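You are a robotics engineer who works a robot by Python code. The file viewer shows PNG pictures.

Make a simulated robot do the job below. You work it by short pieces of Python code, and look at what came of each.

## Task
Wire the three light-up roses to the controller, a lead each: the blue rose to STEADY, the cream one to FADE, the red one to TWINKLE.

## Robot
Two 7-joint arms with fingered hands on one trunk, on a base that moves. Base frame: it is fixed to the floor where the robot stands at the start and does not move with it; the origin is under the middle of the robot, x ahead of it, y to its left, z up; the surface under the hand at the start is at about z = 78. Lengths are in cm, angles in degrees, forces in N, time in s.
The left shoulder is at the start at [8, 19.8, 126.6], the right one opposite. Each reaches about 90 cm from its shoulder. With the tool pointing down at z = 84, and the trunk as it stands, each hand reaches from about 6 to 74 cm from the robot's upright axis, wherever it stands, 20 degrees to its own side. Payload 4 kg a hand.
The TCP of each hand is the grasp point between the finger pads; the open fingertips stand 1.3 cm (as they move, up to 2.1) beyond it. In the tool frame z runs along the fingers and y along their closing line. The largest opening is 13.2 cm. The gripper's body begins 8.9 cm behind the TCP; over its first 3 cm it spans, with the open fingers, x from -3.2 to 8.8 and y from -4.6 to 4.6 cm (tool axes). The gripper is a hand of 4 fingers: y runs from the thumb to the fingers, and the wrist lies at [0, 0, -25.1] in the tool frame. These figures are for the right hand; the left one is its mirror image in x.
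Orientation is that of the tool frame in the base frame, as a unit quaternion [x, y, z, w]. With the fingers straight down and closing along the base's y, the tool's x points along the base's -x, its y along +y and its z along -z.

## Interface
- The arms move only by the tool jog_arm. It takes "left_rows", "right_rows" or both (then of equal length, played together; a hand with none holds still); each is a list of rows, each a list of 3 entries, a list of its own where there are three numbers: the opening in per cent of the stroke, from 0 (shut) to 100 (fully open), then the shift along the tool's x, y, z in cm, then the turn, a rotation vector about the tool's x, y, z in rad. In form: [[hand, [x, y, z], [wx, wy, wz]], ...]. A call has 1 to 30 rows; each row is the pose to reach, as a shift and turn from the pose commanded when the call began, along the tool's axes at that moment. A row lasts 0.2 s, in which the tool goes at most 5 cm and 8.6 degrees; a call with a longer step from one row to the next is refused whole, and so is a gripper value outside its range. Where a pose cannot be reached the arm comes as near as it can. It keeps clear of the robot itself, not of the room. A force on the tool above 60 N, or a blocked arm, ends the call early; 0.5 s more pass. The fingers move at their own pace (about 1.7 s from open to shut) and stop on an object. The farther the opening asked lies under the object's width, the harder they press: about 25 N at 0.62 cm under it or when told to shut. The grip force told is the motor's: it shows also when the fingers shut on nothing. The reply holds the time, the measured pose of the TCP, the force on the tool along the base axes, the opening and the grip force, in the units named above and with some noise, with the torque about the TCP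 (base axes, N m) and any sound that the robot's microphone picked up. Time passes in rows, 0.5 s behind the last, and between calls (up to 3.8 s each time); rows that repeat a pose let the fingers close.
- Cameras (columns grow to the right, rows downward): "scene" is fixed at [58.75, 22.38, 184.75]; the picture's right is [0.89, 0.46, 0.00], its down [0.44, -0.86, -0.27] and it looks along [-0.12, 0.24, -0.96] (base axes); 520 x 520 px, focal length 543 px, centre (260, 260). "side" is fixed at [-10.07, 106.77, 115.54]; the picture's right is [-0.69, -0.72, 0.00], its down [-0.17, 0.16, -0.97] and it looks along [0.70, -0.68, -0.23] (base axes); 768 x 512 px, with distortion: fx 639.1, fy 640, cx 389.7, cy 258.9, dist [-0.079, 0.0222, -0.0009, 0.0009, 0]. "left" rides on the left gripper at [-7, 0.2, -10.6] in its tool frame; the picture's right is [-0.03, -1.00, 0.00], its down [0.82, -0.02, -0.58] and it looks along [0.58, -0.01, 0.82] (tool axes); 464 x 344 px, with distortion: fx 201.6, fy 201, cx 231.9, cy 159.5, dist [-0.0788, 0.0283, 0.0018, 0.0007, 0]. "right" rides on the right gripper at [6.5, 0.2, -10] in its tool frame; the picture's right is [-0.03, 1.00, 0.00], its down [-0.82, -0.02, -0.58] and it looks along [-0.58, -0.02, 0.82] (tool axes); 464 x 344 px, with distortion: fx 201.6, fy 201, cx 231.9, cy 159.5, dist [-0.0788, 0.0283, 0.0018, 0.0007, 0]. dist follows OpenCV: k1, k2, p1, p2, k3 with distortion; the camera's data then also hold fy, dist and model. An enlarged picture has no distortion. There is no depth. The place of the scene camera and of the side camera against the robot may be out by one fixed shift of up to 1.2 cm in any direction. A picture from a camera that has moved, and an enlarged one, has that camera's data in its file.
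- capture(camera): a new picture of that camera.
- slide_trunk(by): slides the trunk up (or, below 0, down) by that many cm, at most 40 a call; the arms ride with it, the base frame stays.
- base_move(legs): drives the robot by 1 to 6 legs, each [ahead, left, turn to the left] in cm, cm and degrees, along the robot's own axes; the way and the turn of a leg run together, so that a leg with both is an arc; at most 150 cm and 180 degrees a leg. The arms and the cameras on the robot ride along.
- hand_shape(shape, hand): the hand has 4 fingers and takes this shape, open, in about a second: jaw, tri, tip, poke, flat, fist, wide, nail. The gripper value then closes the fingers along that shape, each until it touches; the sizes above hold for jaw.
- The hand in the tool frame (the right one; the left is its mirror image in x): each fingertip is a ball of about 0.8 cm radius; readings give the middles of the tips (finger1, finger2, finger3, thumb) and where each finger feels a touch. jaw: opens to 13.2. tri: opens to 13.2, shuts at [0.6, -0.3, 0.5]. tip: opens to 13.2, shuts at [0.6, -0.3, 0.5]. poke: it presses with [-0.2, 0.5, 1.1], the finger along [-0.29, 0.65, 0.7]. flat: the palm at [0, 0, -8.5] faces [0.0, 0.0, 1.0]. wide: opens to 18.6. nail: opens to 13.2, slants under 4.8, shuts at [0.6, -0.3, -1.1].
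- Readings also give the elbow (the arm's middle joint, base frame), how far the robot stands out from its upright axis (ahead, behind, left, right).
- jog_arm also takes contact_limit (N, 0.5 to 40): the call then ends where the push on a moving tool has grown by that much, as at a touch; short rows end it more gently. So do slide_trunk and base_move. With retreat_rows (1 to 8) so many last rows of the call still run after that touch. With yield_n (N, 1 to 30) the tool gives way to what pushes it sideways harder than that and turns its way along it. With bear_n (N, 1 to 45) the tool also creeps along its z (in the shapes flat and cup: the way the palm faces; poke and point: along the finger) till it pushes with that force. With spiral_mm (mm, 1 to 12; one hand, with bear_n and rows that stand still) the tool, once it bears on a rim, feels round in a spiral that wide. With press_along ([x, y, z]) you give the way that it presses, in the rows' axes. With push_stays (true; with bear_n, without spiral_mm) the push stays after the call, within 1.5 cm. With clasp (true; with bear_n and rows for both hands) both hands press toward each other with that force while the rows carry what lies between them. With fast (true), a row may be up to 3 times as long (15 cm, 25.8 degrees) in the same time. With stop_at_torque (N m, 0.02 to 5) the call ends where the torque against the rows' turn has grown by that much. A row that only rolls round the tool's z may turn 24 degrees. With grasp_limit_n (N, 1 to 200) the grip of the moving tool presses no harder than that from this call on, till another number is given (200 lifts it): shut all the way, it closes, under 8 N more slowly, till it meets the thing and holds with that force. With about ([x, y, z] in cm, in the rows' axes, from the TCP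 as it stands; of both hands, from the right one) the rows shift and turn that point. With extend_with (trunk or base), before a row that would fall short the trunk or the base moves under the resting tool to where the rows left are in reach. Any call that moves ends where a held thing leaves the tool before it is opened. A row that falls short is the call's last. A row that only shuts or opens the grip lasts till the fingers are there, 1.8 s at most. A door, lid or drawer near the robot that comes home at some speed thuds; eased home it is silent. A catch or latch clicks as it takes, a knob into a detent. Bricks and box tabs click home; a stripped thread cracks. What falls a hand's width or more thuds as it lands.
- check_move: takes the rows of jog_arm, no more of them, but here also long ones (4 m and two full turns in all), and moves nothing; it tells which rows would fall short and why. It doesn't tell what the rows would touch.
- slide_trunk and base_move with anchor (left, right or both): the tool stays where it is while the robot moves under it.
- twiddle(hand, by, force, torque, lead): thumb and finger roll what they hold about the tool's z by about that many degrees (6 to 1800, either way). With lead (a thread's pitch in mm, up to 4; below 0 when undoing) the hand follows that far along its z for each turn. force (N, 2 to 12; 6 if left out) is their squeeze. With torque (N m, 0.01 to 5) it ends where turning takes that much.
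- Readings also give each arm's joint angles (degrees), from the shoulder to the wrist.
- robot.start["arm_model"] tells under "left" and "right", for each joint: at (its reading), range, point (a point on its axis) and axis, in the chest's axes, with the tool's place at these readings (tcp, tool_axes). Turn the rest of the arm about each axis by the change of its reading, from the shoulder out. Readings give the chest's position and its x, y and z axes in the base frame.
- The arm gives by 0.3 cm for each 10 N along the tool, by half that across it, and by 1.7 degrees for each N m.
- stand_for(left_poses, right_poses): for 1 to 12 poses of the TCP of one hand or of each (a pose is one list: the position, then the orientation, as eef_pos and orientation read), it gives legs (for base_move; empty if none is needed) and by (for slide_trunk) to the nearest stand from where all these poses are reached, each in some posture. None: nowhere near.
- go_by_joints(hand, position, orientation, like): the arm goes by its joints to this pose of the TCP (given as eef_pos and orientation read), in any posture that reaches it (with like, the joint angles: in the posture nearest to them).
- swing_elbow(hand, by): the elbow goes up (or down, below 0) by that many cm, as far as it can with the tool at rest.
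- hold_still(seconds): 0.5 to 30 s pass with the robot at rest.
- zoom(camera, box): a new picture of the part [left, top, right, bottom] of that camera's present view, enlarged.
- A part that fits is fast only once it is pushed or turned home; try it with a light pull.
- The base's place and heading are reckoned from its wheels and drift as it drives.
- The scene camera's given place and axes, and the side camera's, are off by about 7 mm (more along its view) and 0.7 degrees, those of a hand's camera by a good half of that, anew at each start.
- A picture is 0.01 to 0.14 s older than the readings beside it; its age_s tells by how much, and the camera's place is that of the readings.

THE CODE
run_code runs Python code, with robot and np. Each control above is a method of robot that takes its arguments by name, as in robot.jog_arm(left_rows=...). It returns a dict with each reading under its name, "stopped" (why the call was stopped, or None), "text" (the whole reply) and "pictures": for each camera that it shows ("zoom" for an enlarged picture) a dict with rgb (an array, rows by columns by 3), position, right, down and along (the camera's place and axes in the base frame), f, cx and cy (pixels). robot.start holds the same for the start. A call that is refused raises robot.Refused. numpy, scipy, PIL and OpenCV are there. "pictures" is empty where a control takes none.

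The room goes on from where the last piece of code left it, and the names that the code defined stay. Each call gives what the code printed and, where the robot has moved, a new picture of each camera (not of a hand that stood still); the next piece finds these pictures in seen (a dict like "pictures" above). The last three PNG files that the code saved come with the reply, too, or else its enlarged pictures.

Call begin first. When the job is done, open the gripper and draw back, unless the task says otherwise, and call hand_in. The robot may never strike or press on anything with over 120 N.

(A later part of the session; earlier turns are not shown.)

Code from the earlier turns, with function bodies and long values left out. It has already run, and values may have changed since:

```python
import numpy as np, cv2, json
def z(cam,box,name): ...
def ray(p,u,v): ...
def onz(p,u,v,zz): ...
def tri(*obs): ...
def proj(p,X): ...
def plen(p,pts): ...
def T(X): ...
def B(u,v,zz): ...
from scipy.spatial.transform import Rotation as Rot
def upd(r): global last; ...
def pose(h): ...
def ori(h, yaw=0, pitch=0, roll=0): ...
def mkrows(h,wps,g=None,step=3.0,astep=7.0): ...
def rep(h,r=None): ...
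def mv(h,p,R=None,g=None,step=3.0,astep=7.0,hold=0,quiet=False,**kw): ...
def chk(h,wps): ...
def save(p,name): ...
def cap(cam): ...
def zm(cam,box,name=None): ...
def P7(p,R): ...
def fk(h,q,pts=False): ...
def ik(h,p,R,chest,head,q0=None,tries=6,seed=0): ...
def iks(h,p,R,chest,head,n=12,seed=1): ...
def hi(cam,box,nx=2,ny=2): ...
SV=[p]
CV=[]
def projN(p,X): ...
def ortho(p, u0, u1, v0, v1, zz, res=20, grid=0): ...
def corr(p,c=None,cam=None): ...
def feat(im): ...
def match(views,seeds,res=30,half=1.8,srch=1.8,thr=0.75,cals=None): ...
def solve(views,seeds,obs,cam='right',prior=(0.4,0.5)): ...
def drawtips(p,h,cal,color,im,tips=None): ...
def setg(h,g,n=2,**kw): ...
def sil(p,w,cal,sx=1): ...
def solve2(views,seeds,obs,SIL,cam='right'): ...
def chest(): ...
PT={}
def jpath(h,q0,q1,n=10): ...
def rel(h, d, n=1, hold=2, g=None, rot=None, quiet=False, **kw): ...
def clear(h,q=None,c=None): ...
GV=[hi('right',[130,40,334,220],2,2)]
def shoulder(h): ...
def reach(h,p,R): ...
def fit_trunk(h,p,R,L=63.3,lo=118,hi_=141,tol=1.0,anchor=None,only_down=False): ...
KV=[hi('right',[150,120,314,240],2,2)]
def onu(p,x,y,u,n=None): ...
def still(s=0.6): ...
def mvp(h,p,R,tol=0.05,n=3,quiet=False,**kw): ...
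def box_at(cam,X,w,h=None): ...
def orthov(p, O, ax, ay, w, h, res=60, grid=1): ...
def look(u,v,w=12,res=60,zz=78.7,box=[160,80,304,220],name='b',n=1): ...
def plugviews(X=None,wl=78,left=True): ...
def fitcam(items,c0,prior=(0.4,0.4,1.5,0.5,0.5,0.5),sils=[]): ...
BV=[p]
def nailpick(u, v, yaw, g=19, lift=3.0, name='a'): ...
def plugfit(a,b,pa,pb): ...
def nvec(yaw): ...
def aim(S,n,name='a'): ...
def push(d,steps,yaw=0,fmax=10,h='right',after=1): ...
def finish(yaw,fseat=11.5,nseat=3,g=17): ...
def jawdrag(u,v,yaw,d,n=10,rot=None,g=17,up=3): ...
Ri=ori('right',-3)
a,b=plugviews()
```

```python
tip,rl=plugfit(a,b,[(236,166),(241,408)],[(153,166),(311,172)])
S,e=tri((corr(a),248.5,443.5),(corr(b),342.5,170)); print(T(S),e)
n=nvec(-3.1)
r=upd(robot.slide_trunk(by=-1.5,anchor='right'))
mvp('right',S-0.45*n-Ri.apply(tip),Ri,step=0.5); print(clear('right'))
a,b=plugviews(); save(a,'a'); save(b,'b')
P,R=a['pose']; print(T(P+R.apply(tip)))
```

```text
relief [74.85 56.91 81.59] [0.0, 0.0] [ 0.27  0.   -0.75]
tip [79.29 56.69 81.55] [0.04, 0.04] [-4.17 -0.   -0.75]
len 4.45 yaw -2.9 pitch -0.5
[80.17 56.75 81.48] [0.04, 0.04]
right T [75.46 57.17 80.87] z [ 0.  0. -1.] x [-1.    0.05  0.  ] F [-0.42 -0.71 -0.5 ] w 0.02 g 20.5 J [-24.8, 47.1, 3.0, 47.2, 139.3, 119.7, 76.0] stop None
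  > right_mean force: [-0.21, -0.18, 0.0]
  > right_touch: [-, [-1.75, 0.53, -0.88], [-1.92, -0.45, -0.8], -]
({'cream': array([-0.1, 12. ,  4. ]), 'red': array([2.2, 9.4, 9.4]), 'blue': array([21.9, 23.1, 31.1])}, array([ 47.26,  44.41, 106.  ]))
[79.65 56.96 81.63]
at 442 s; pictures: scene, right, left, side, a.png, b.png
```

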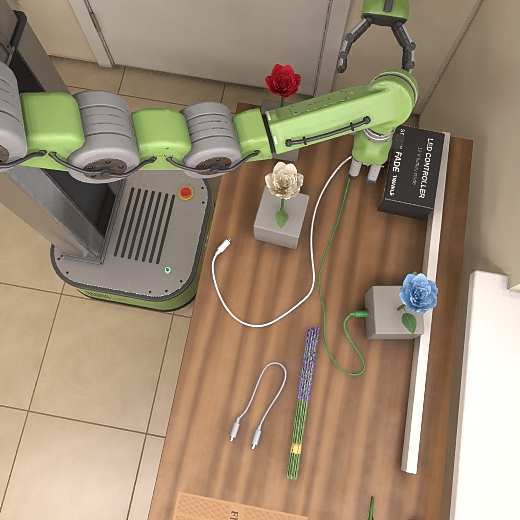

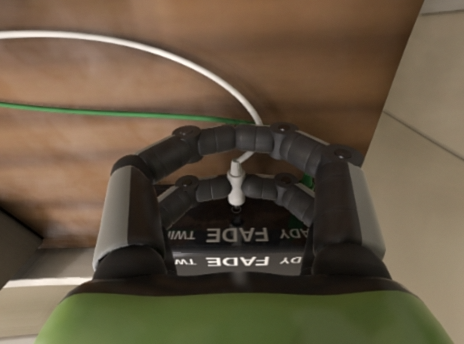

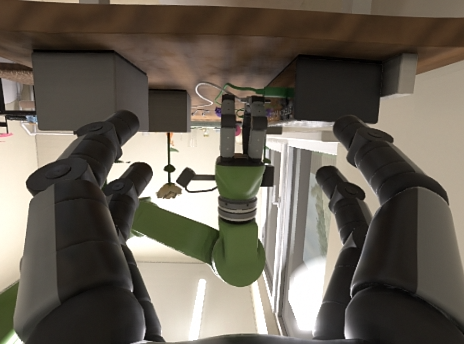

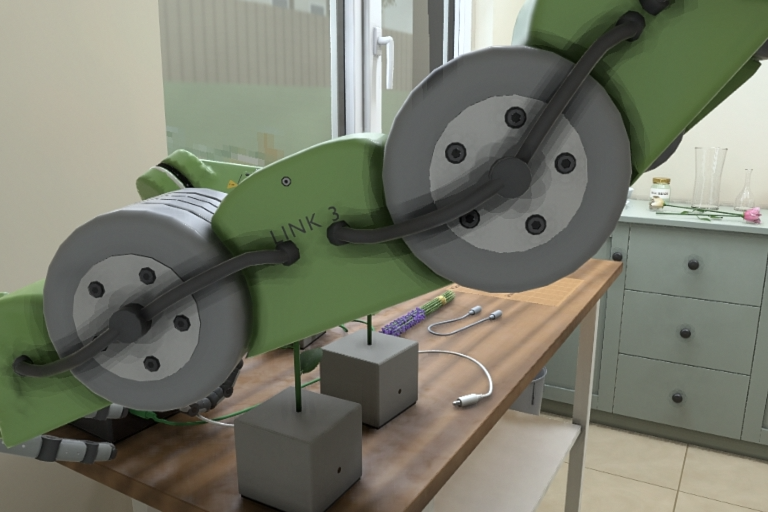

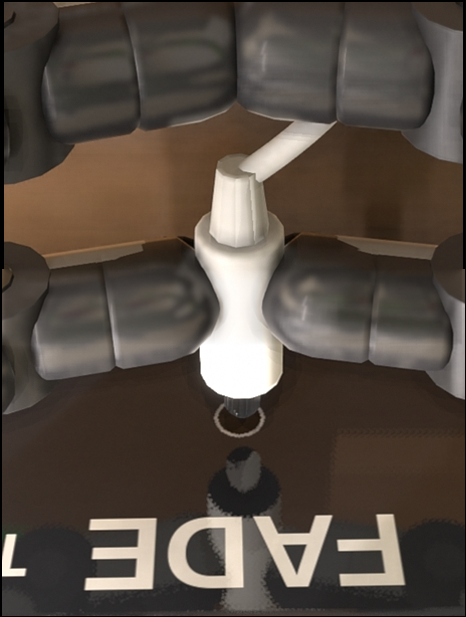

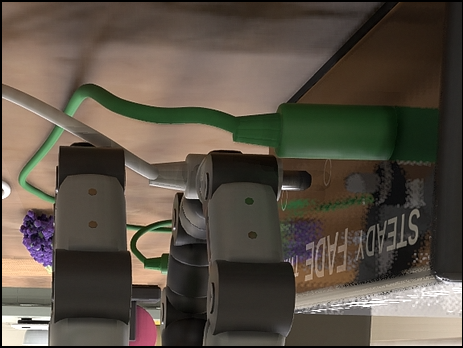

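```python
r=rel('right',[0,-0.06,-0.25],2,3)
a,b=plugviews(); save(a,'a'); save(b,'b')
```

```text
right T [75.6  56.97 80.68] z [ 0.  0. -1.] x [-1.    0.05  0.  ] F [-0.28 -0.23  0.2 ] w 0.02 g 20.0 J [-24.7, 46.9, 2.9, 47.2, 139.4, 119.4, 76.1] stop None
  > right_mean force: [0.16, -0.11, -0.22]
  > right_touch: [-, [-1.8, 0.48, -0.95], [-1.91, -0.54, -0.82], -]
at 444 s; pictures: scene, side, a.png, b.png
```

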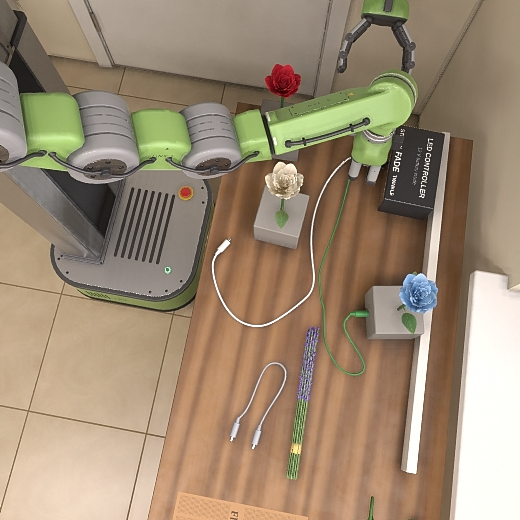

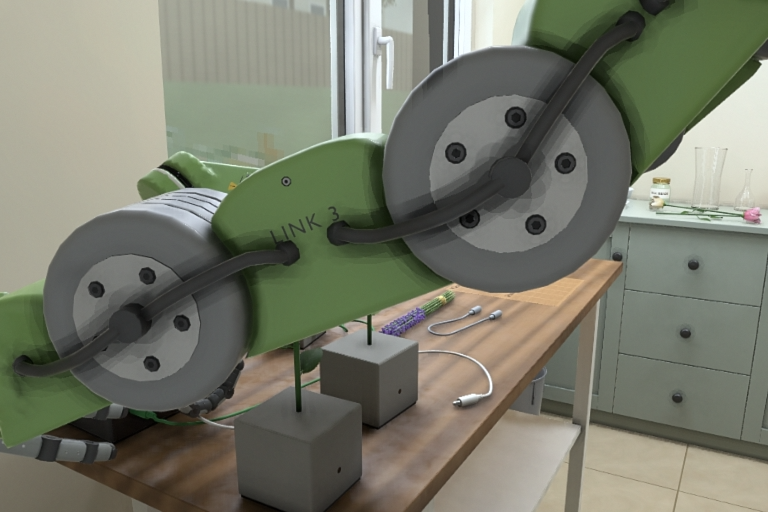

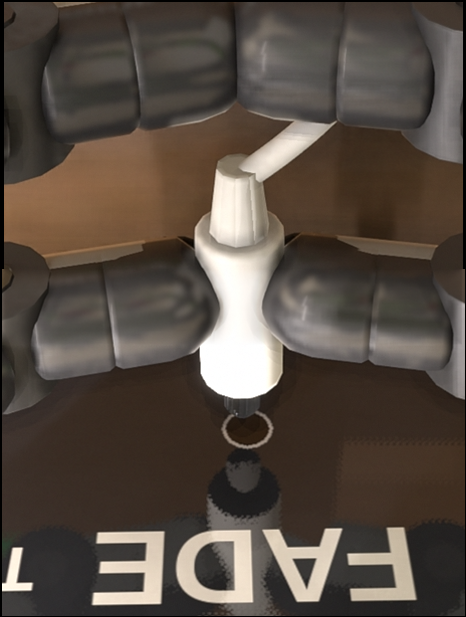

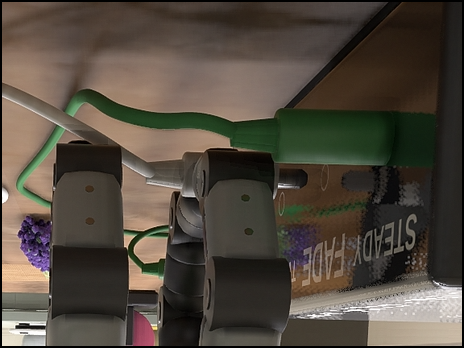

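```python
r=rel('right',[0,0.06,-0.02],1,2,quiet=True)
ok=push(0.2,7,-3.1,fmax=7)
a,b=plugviews(); save(a,'a'); save(b,'b')
```

```text
0 [75.65 57.04 80.53] F [ 0.03  0.22 -0.04] g 20.0 [] 
1 [76.05 57.09 80.54] F [ 0.08 -0.53  0.05] g 20.3 [] 
2 [76.15 57.12 80.63] F [-2.04  0.63  0.79] g 20.0 [] 
3 [76.12 56.92 80.55] F [-4.83  1.21  0.23] g 19.9 [] 
4 [76.28 56.91 80.5 ] F [-6.77  1.03  1.26] g 20.0 [] 
5 [76.54 56.96 80.46] F [-8.56  0.29  0.88] g 20.1 []
at 452 s; pictures: scene, right, side, a.png, b.png
```

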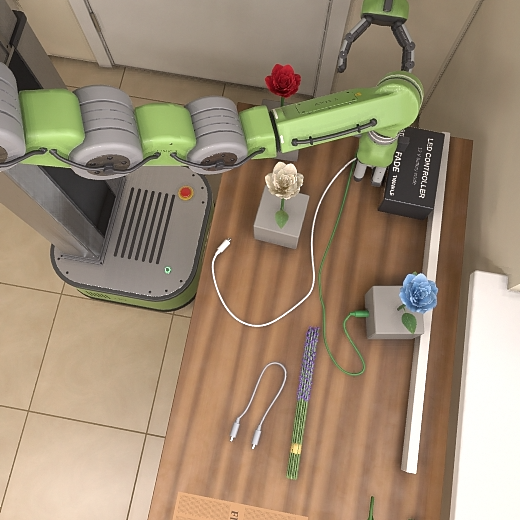

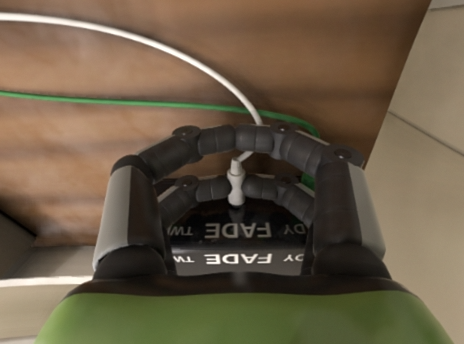

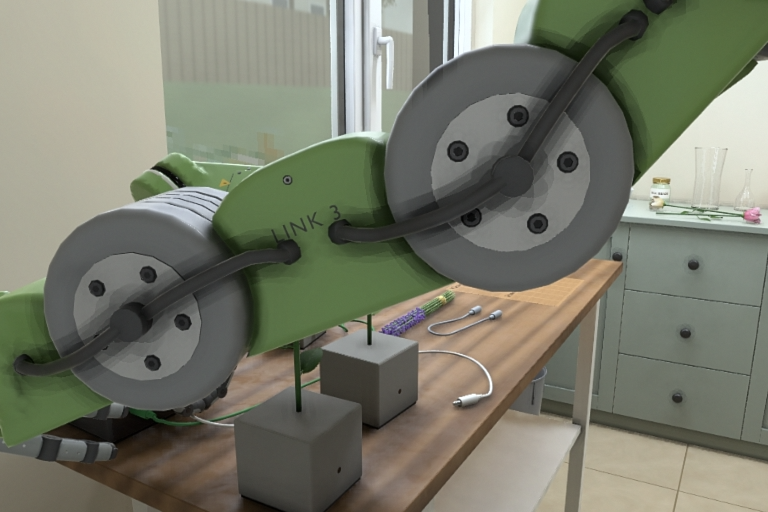

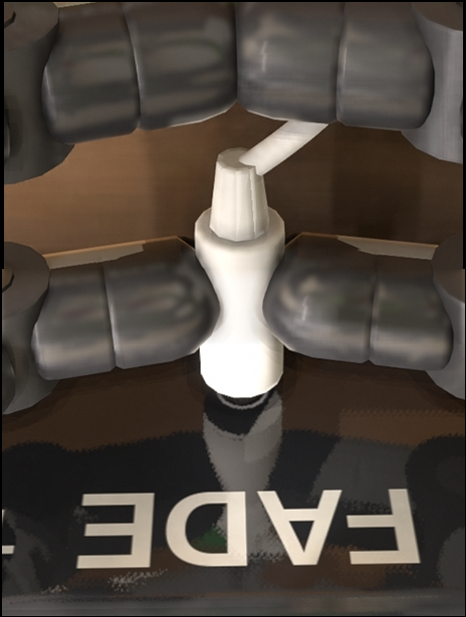

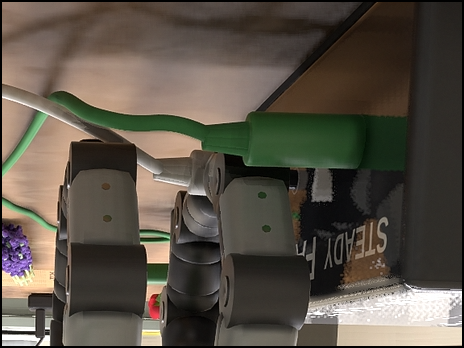

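```python
r=rel('right',[0,0,0.12],1,2,quiet=True)
ok=push(0.2,8,-3.1,fmax=17); print(ok,np.linalg.norm(reach('right',*pose('right'))))
a,b=plugviews(); save(a,'a'); save(b,'b')
```

```text
0 [76.56 56.91 80.5 ] F [-9.82 -0.44  0.37] g 19.7 [] 
1 [76.97 56.93 80.59] F [-7.63 -0.02  1.06] g 20.4 ['heard: snap'] 
2 [77.01 56.94 80.59] F [-11.01  -0.59   1.7 ] g 19.9 [] 
True 63.30248683398637
at 456 s; pictures: scene, right, side, a.png, b.png
```

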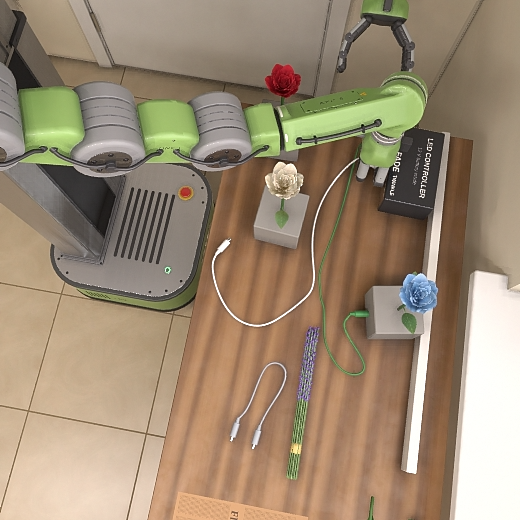

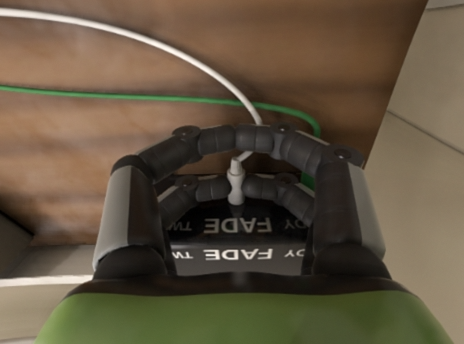

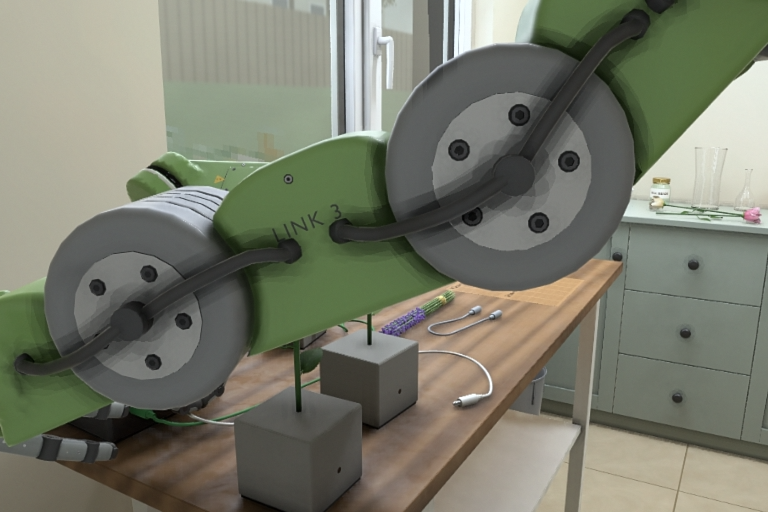

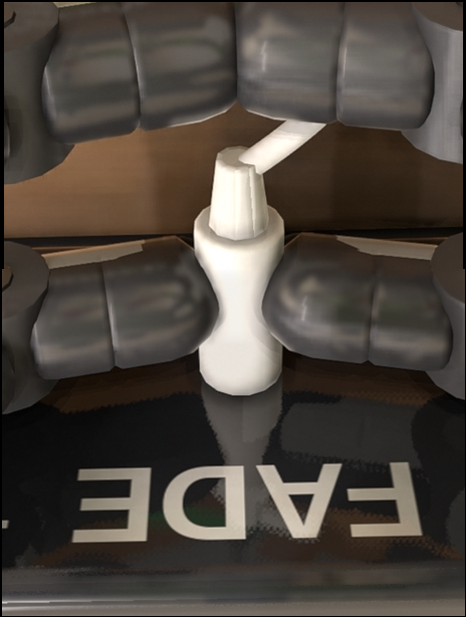

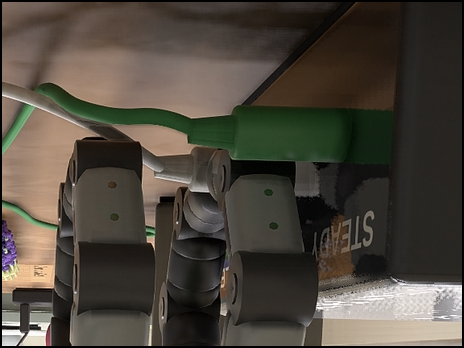

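```python
finish(-3.1,nseat=1,g=11.5)
r=rel('right',[0,-0.1,2.5],5,1,contact_limit=5)
r=rel('right',[-2.5,-1,1.5],3,1)
r=upd(robot.slide_trunk(by=3)); print(clear('right'))
setg('right',30,2)
a=hi('right',[130,100,334,240],2,2); save(a,'a')
b=hi('left',box_at('left',B(77,58,81.4),110),1,1); save(b,'b')
```

```text
seat [77.03 56.97 80.52] [-14.01  -1.15   1.75]
pull [77.03 56.97 80.53] [-12.67  -1.14   2.49] []
pull [77.02 56.96 80.55] [-7.12 -1.58  1.03] []
pull [77.01 56.96 80.55] [-4.52 -0.77  1.66] []
pull [77.07 57.01 80.55] [ 1.23 -1.59 -0.12] []
pull [77.04 57.   80.56] [ 4.58 -1.37 -1.09] []
right T [76.83 57.13 80.67] z [-0.01  0.   -1.  ] x [-1.    0.05  0.01] F [-0.31 -0.33 -0.3 ] w 1.52 g 0.1 J [-24.2, 52.8, -0.4, 40.9, 142.5, 114.3, 78.4] stop None
  > right_mean force: [1.29, -0.55, 0.03]
right T [76.97 57.01 83.01] z [-0.01  0.01 -1.  ] x [-1.    0.05  0.01] F [-0.4   0.75 -0.5 ] w 1.52 g 0.1 J [-24.0, 51.5, 2.7, 43.1, 139.2, 120.3, 74.9] stop None
right T [74.29 55.82 84.69] z [-0.01  0.01 -1.  ] x [-1.    0.05  0.01] F [-0.29  0.09  0.1 ] w 1.52 g 0.0 J [-24.1, 40.5, 11.7, 53.4, 130.7, 133.9, 66.5] stop None
({'cream': array([ 3.1, 10.5,  5.8]), 'red': array([ 5.7,  8.5, 11. ]), 'blue': array([23.3, 22.5, 32. ])}, array([ 46.41,  43.86, 108.13]))
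at 468 s; pictures: scene, right, left, side, a.png, b.png
```

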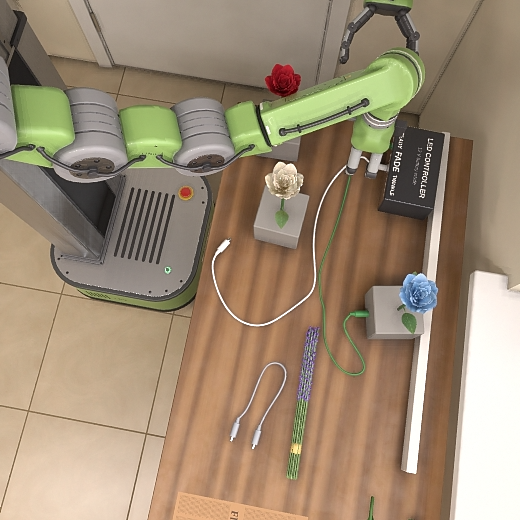

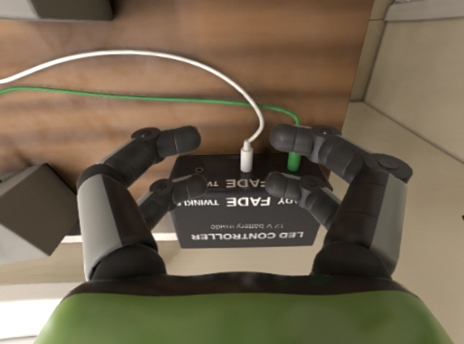

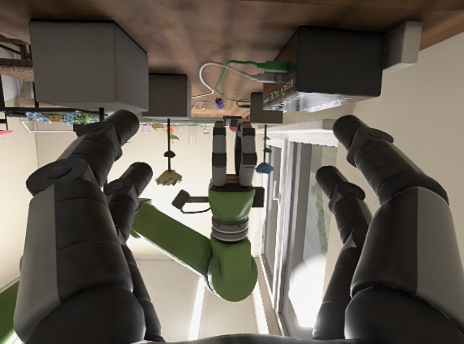

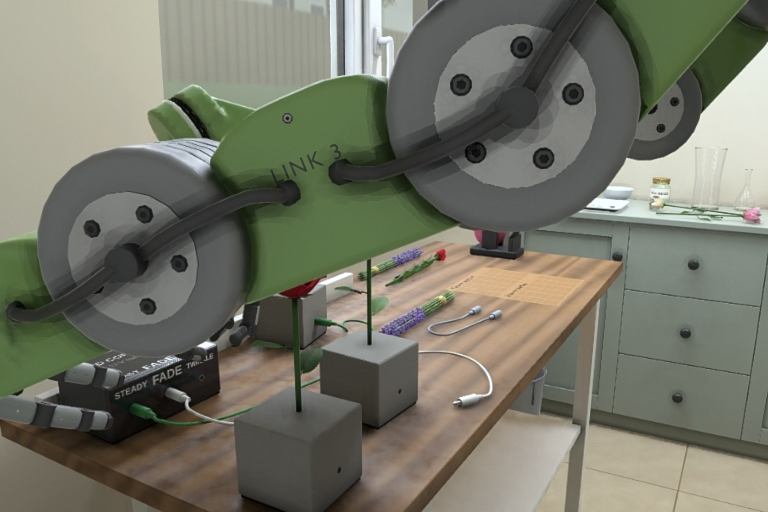

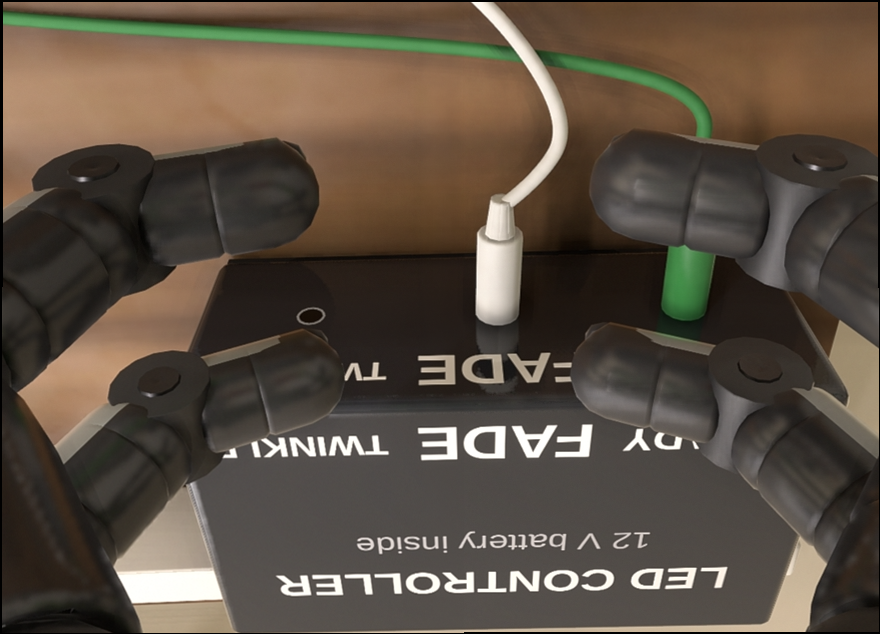

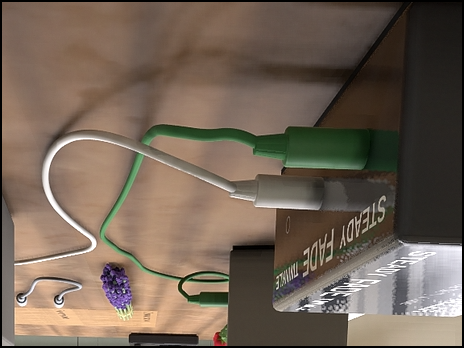

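```python
setg('right',15,2)
mv('right',B(72.6,54.5,87.5),ori('right',0),hold=1,quiet=True)
r=upd(robot.slide_trunk(by=12,anchor='right')); print(clear('right'),T(chest()[0]))
mv('right',B(72.6,54,87.5),ori('right',90),hold=1,quiet=True); print(clear('right'),T(chest()[0]))
mv('right',B(72.5,40,87),ori('right',90),hold=1,quiet=True); print(clear('right'))
mv('right',B(70,26,87),ori('right',80),hold=1,quiet=True); print(clear('right'))
mv('right',B(54,26,86),ori('right',60),hold=1); print(clear('right'),T(chest()[0]))
mvp('right',B(50,33,84),ori('right',55)); print(clear('right'),T(chest()[0]))
p=look(52,36,w=16,res=48,zz=78.63,box=[120,60,344,230],n=2); save(p,'a'); CVV=[p]
```

```text
({'cream': array([ 7.3,  7.9, 13.1]), 'red': array([ 8.9,  7.4, 17.5]), 'blue': array([22.6, 21.6, 35.8])}, array([ 44.08,  42.38, 116.42])) [ 14.67  53.28 139.87]
({'cream': array([ 7.4,  7.9, 13.2]), 'red': array([ 9. ,  7.5, 17.6]), 'blue': array([22.5, 21.4, 35.8])}, array([ 44.2 ,  42.41, 116.75])) [ 14.61  53.32 139.57]
({'cream': array([ 5.5,  3. , 13.7]), 'red': array([15.9, 16.8, 21.8]), 'blue': array([12.2,  9.5, 35.3])}, array([ 41.73,  35.86, 113.9 ]))
({'cream': array([ 9.2,  9.7, 16.5]), 'red': array([24.4, 27.9, 26.5]), 'blue': array([ 9.3,  6.1, 36.3])}, array([ 39.48,  30.59, 112.61]))
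right T [53.81 26.13 86.04] z [ 0. -0. -1.] x [-0.5  -0.87 -0.  ] F [-0.45 -0.8   0.1 ] w 1.93 g 0.0 J [11.8, -21.0, 36.1, 86.8, 134.9, 127.0, -27.7] stop None
({'cream': array([10.7,  8.7, 28. ]), 'red': array([26. , 26.1, 33.7]), 'blue': array([22.6, 22.1, 50.9])}, array([ 23.95,  32.73, 108.54])) [ 14.66  53.14 139.49]
right T [49.95 33.1  84.07] z [ 0.  0. -1.] x [-0.57 -0.82 -0.  ] F [-0.57  0.17  0.2 ] w 1.93 g 0.1 J [-0.3, -27.7, 31.6, 94.9, 138.0, 122.1, -8.0] stop None
  > right_mean force: [0.37, 0.25, 0.31]
({'cream': array([ 7. ,  5.5, 32.6]), 'red': array([20. , 20.1, 37.3]), 'blue': array([26.5, 26.8, 55.8])}, array([ 18.99,  33.15, 108.24])) [ 14.55  53.14 139.63]
at 487 s; pictures: scene, right, left, side, b.png, a.png
```

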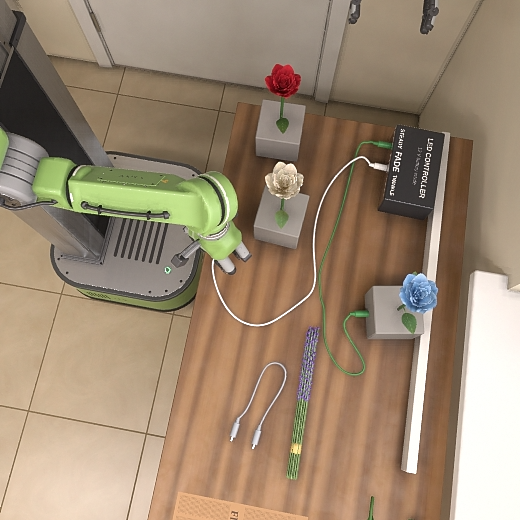

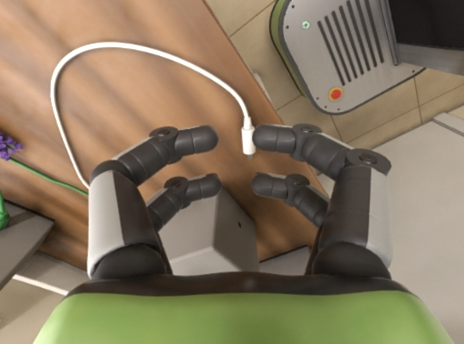

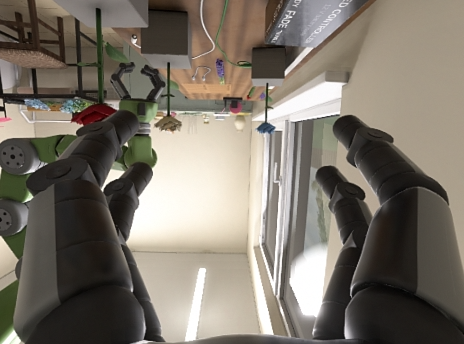

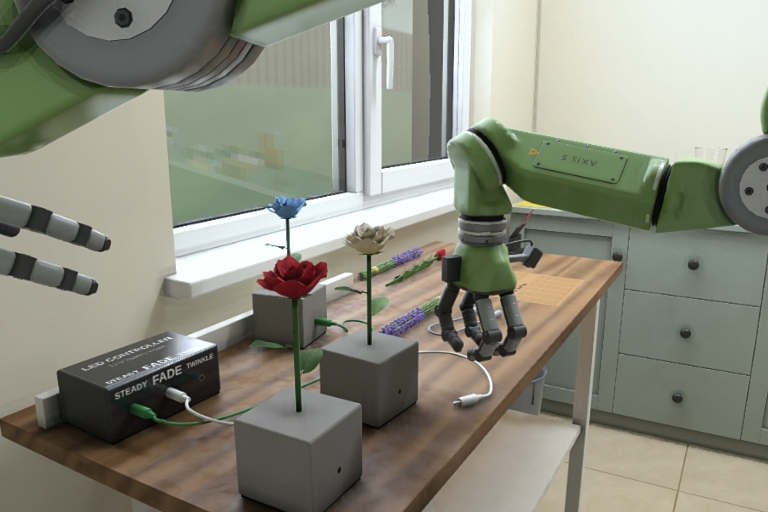

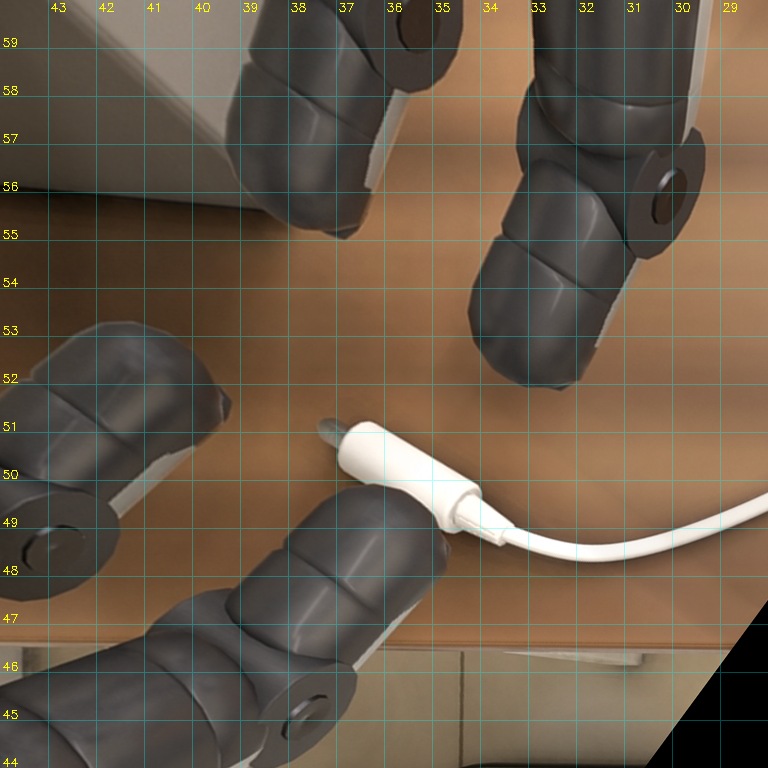

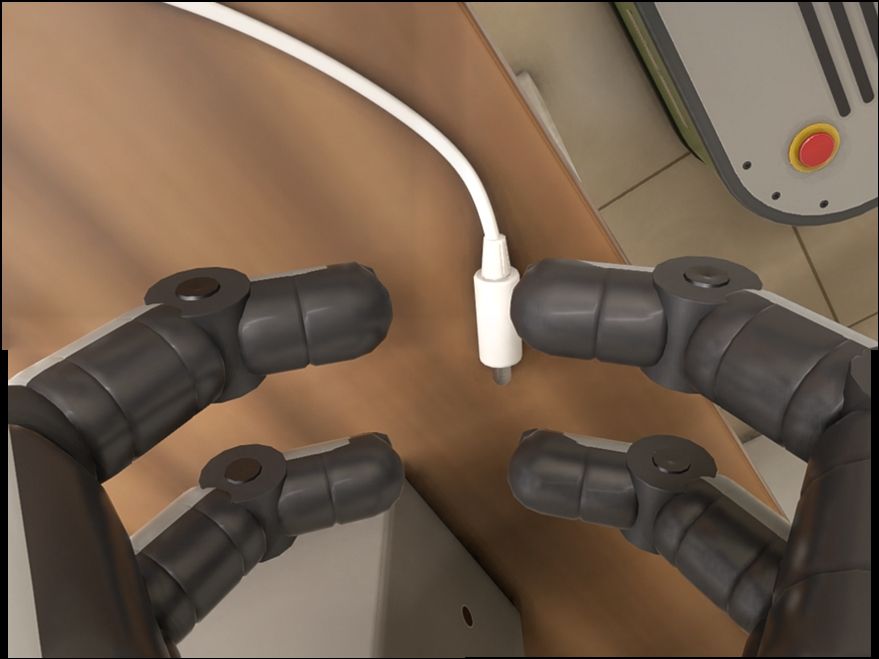

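```python
nailpick(49.02,33.5,63,g=15,name='c')
mv('right',B(49,38,81.3),ori('right',35),step=1,astep=5,hold=1,quiet=True)
mvp('right',B(49,42.8,80.8),ori('right',-5),step=1,astep=5,n=2); print(clear('right'),T(chest()[0]))
c=hi('right',[140,130,340,270],2,2); CVV.append(c); save(c,'a')
```

```text
reach 45.767887442111046 {'cream': array([ 4.8,  5.8, 33. ]), 'red': array([18.6, 19.9, 37.7]), 'blue': array([26.4, 27.7, 56.3])}
right T [49.11 33.67 77.67] z [-0. -0. -1.] x [-0.45 -0.89  0.  ] F [-0.48 -0.9   1.8 ] w 1.97 g 0.0 J [-1.7, -24.3, 23.7, 88.9, 145.8, 107.0, -6.6] stop stopped in row 8 (right hand): the force on the tool changed by as much as was asked; the commanded pose now lies on the row's line, as far along as the tool got
  > right_touch: [-, -, [-1.82, -1.81, -0.31], [1.83, -1.84, -0.26]]
  > stopped in row 8 (right hand): the force on the tool changed by as much as was asked; the commanded pose now lies on the row's line, as far along as the tool got
right T [49.13 33.66 77.71] z [-0. -0. -1.] x [-0.45 -0.89  0.  ] F [-0.31  0.72  2.4 ] w 0.17 g 6.2 J [-1.7, -24.3, 23.8, 88.9, 145.7, 107.1, -6.7] stop None
  > right_mean force: [-0.44, -0.01, 3.66]
  > right_touch: [[1.85, 0.48, -0.31], [-1.88, 0.64, -1.21], [-1.82, -0.45, -1.06], [1.58, -0.59, -0.37]]
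right T [49.18 33.59 80.71] z [-0. -0. -1.] x [-0.45 -0.89  0.  ] F [-0.38  0.11 -0.2 ] w 0.0 g 19.7 J [-1.5, -26.7, 27.6, 92.4, 142.3, 114.0, -10.3] stop None
  > right_mean force: [-0.1, -0.03, 0.21]
  > right_touch: [-, [-1.92, 0.62, -1.12], [-1.82, -0.48, -1.12], -]
[[1.81, 0.46, -0.97], [-1.86, 1.13, -1.21], [-1.78, -1.08, -1.22], [1.96, -0.84, -1.03]]
right T [48.94 42.78 80.73] z [ 0.  0. -1.] x [-1.    0.09 -0.  ] F [-0.64  0.3   0.4 ] w 0.0 g 20.1 J [-20.1, -20.7, 20.8, 94.7, 141.4, 115.9, 76.0] stop None
  > right_mean force: [0.11, -0.27, 0.02]
  > right_touch: [-, [-1.91, 0.6, -1.03], [-1.72, -0.47, -1.08], -]
({'cream': array([ 3.1,  2.9, 31.7]), 'red': array([10.7, 11.3, 36.8]), 'blue': array([29.4, 30.5, 54.7])}, array([ 19.9 ,  32.37, 107.12])) [ 14.57  53.15 139.63]
at 504 s; pictures: scene, right, side, c.png, a.png
```

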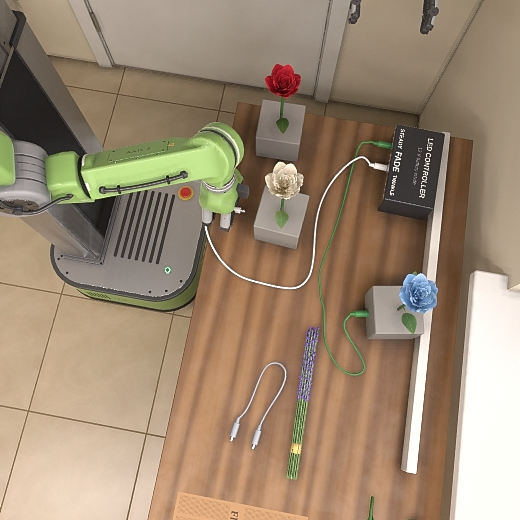

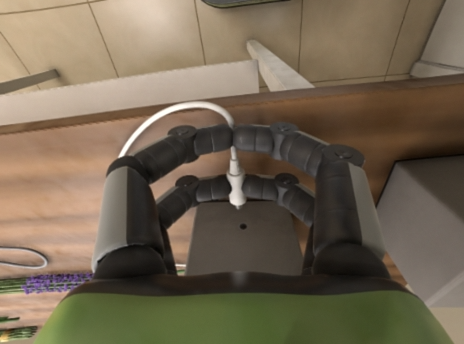

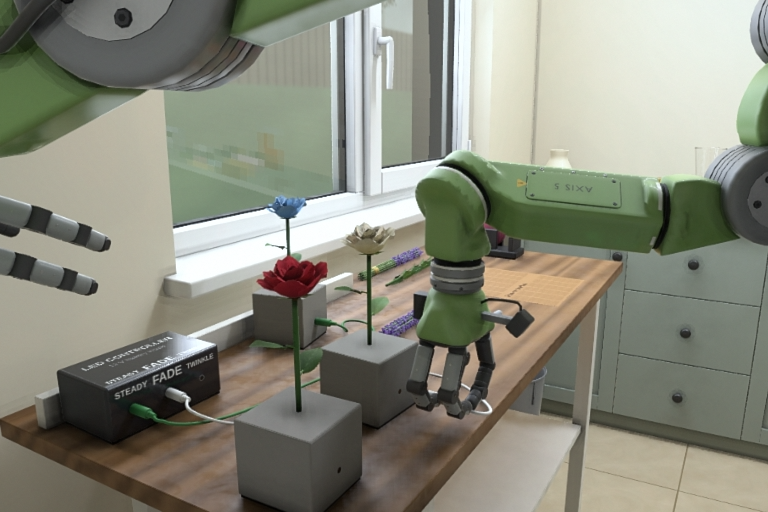

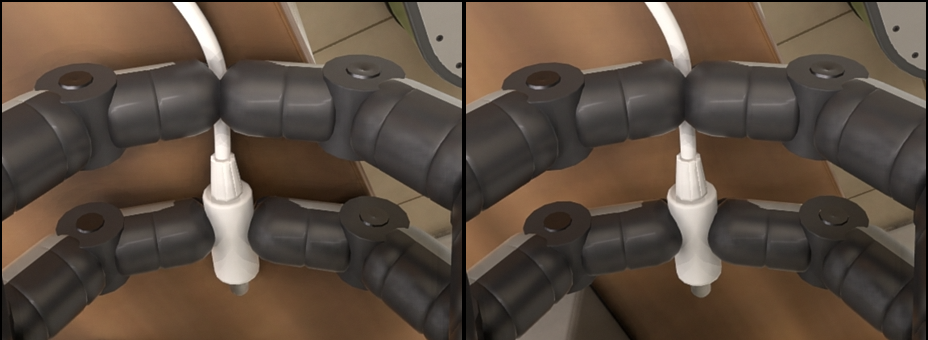

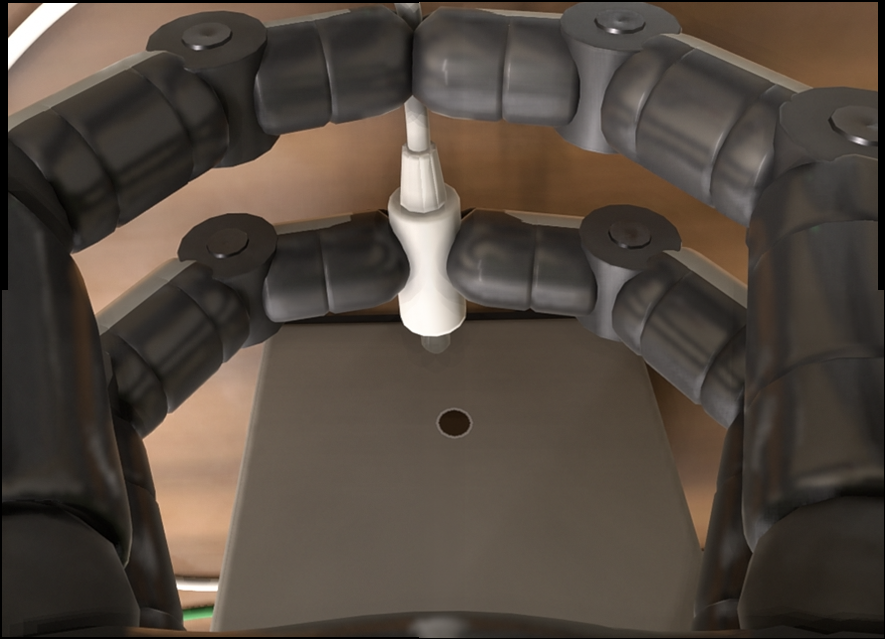

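```python
C=[corr(p) for p in CVV]
X,e=tri((C[0],467.5,616),(C[1],454.5,423)); print(T(X),e,T(onz(C[1],454.5,423,81.4))); PT['cream']=onz(C[1],454.5,423,81.4)
e1,e2=onz(C[1],285,323,78.3),onz(C[1],578,319.5,78.3); d=T(e2-e1); print(T(e1),T(e2),np.degrees(np.arctan2(-d[0],d[1])))
P,R=pose('right'); Xp=P+R.apply([-2,0,-1])
s=hi('side',box_at('side',Xp,110),1,1); save(s,'a')
b=hi('left',box_at('left',Xp,60),1,1); save(b,'b')
A=C[1]
for zz in (-1.15,-1.0,-0.85):
    t=onz(A,436,344,P[2]-zz); rr=onz(A,419,153,P[2]-zz); print(zz,R.inv().apply(t-P),R.inv().apply(rr-P),np.linalg.norm(t-rr))
```

```text
[56.15 42.52 81.22] [0.04, 0.04] [55.97 42.54 81.4 ]
[55.81 38.6  78.3 ] [56.59 45.66 78.3 ] -6.328056410131951
-1.15 [-4.03  0.04 -1.14] [ 0.27 -0.18 -1.15] 4.309424866604044
-1.0 [-4.2   0.05 -0.99] [ 0.16 -0.18 -1.  ] 4.373550521159996
-0.85 [-4.37  0.05 -0.84] [ 0.06 -0.18 -0.85] 4.437676175715943
at 504 s; pictures: a.png, b.png
```

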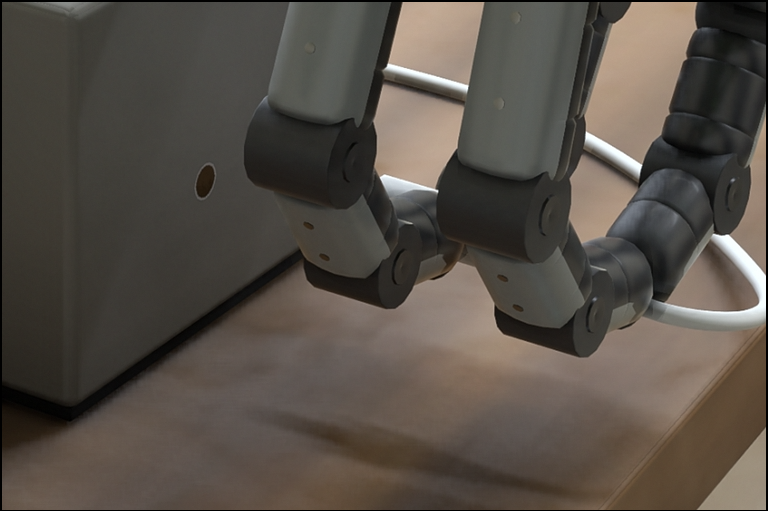

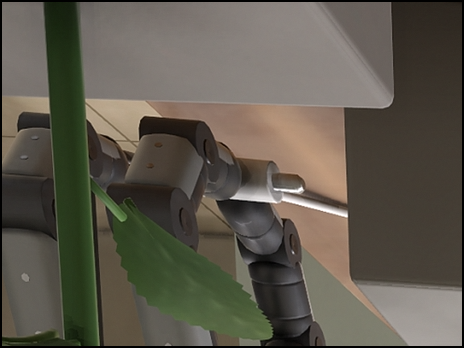

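```python
X,e=tri((A,436,344),(corr(b),302,184)); tip=R.inv().apply(X-P); print(T(X),e,tip)
X2,e=tri((A,433,310),(corr(b),274,182)); print(T(X2),e,R.inv().apply(X2-P))
Ri=ori('right',-8.5); n=nvec(-6.0)
PT['cream']=B(56.1,42.53,81.33)
mvp('right',PT['cream']-0.55*n-Ri.apply(tip),Ri,step=0.5,n=2); print(clear('right'))
a=aim(PT['cream'],n)
b=hi('left',box_at('left',PT['cream']-2*n,50),1,1); save(b,'b')
```

```text
[52.92 42.44 81.94] [0.03, 0.03] [-4.    0.03 -1.2 ]
[52.03 42.48 81.94] [0.02, 0.02] [-3.11 -0.01 -1.2 ]
right T [51.45 43.11 80.09] z [ 0. -0. -1.] x [-0.99  0.15 -0.  ] F [0.06 0.19 0.6 ] w 0.0 g 20.2 J [-19.7, -15.5, 19.5, 89.7, 141.7, 114.9, 79.4] stop None
  > right_mean force: [-0.27, -0.1, -0.17]
  > right_touch: [-, [-1.87, 0.57, -1.0], [-1.78, -0.49, -1.12], -]
({'cream': array([ 0.6,  0.5, 29.1]), 'red': array([ 9. ,  9.8, 34.4]), 'blue': array([27.4, 28.5, 52.3])}, array([ 22.36,  33.25, 106.94]))
tip [55.39 42.54 81.3 ] [471.78 449.09] socket [56.1  42.53 81.33] [483.43 502.52] foot [476.04 500.28]
at 508 s; pictures: scene, right, side, a.png, b.png
```

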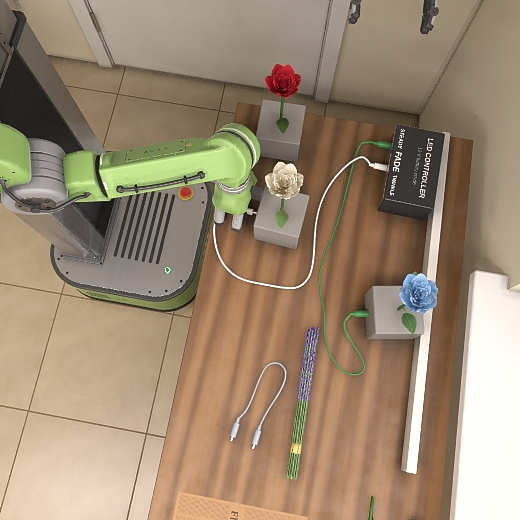

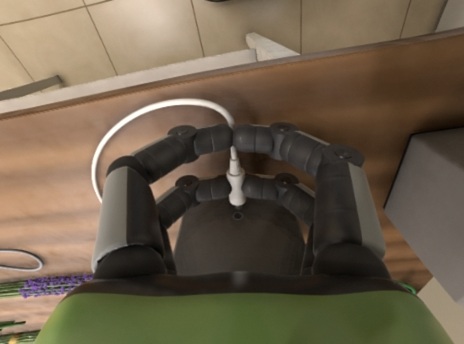

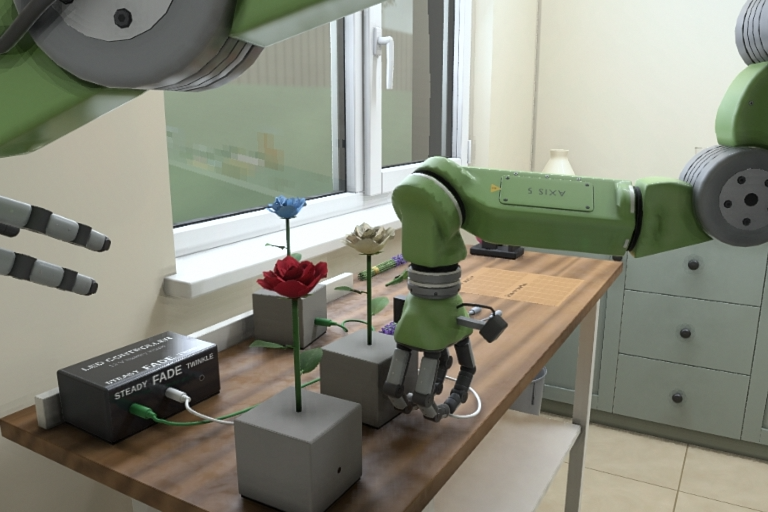

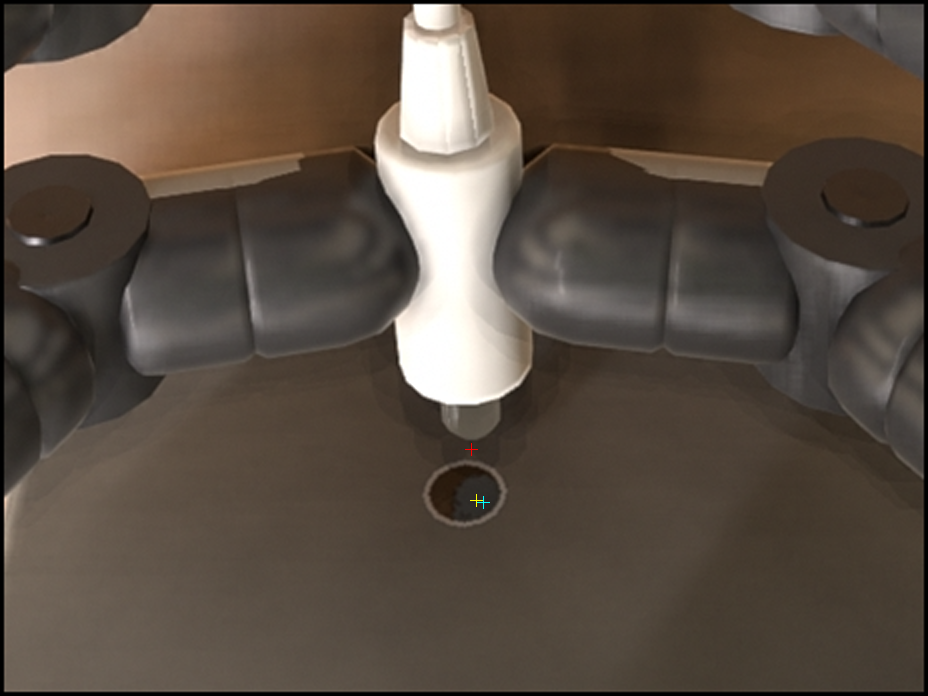

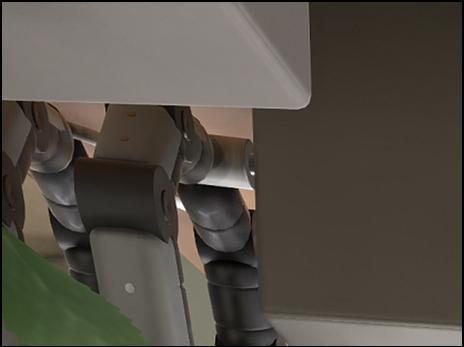

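```python
def camtool(p):
    P,R=p['pose']; M=np.array([p['right'],p['down'],p['along']]).T
    return R.inv().apply(p['position']-P), R.inv()*Rot.from_matrix(M)
allp=CV+SV+GV+KV+BV+CVV+[a]
L=[camtool(p) for p in allp]
Rm=Rot.from_quat([l[1].as_quat() for l in L]).mean()
np.set_printoptions(precision=3)
for t,Rr in L: print(t,np.degrees((Rm.inv()*Rr).as_rotvec()))
for i in range(4):
    r=still(0.5); q=zm('right',[205,160,270,235]); q['pose']=pose('right'); t,Rr=camtool(q); print('now',T(q['pose'][0]),t,np.degrees((Rm.inv()*Rr).as_rotvec()),q['f'],q['cx'],q['cy'])
np.set_printoptions(precision=2)
```

```text
[  6.7     0.215 -10.033] [ 0.047  0.055 -0.067]
[ 6.626  0.325 -9.93 ] [-0.127  0.1   -0.183]
[  6.508   0.031 -10.   ] [-0.025  0.021  0.042]
[  6.62    0.359 -10.189] [ 0.023  0.04  -0.032]
[  6.767   0.238 -10.002] [0.071 0.118 0.156]
[  6.531   0.321 -10.022] [ 0.031 -0.155 -0.069]
[  6.436   0.221 -10.068] [ 0.043 -0.016  0.136]
[  6.591   0.266 -10.095] [-0.109 -0.023  0.026]
[ 6.748  0.394 -9.979] [-0.058 -0.009 -0.099]
[ 6.559  0.235 -9.989] [-0.128 -0.15  -0.15 ]
[ 6.561  0.319 -9.991] [0.105 0.101 0.145]
[  6.475   0.258 -10.044] [ 0.015 -0.053 -0.033]
[ 6.497  0.223 -9.928] [ 0.036  0.098 -0.083]
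[ 6.381  0.2   -9.89 ] [0.005 0.055 0.126]
[ 6.796  0.293 -9.999] [-0.054 -0.055  0.046]
[ 6.549  0.301 -9.902] [ 0.001 -0.065  0.041]
[  6.446   0.216 -10.044] [-0.022  0.007  0.015]
[ 6.599  0.235 -9.932] [ 0.148 -0.069 -0.017]
now [51.446 43.104 80.09 ] [ 6.599  0.235 -9.932] [ 0.146 -0.067 -0.013] 921.8 205.9 -2.2
now [51.446 43.104 80.09 ] [ 6.599  0.235 -9.932] [ 0.146 -0.067 -0.015] 921.8 205.9 -2.2
now [51.446 43.104 80.09 ] [ 6.599  0.235 -9.932] [ 0.146 -0.07  -0.014] 921.8 205.9 -2.2
now [51.446 43.104 80.09 ] [ 6.599  0.235 -9.932] [ 0.146 -0.07  -0.017] 921.8 205.9 -2.2
at 510 s; pictures: scene, side, 735_zoom.png, 737_zoom.png, 739_zoom.png
```

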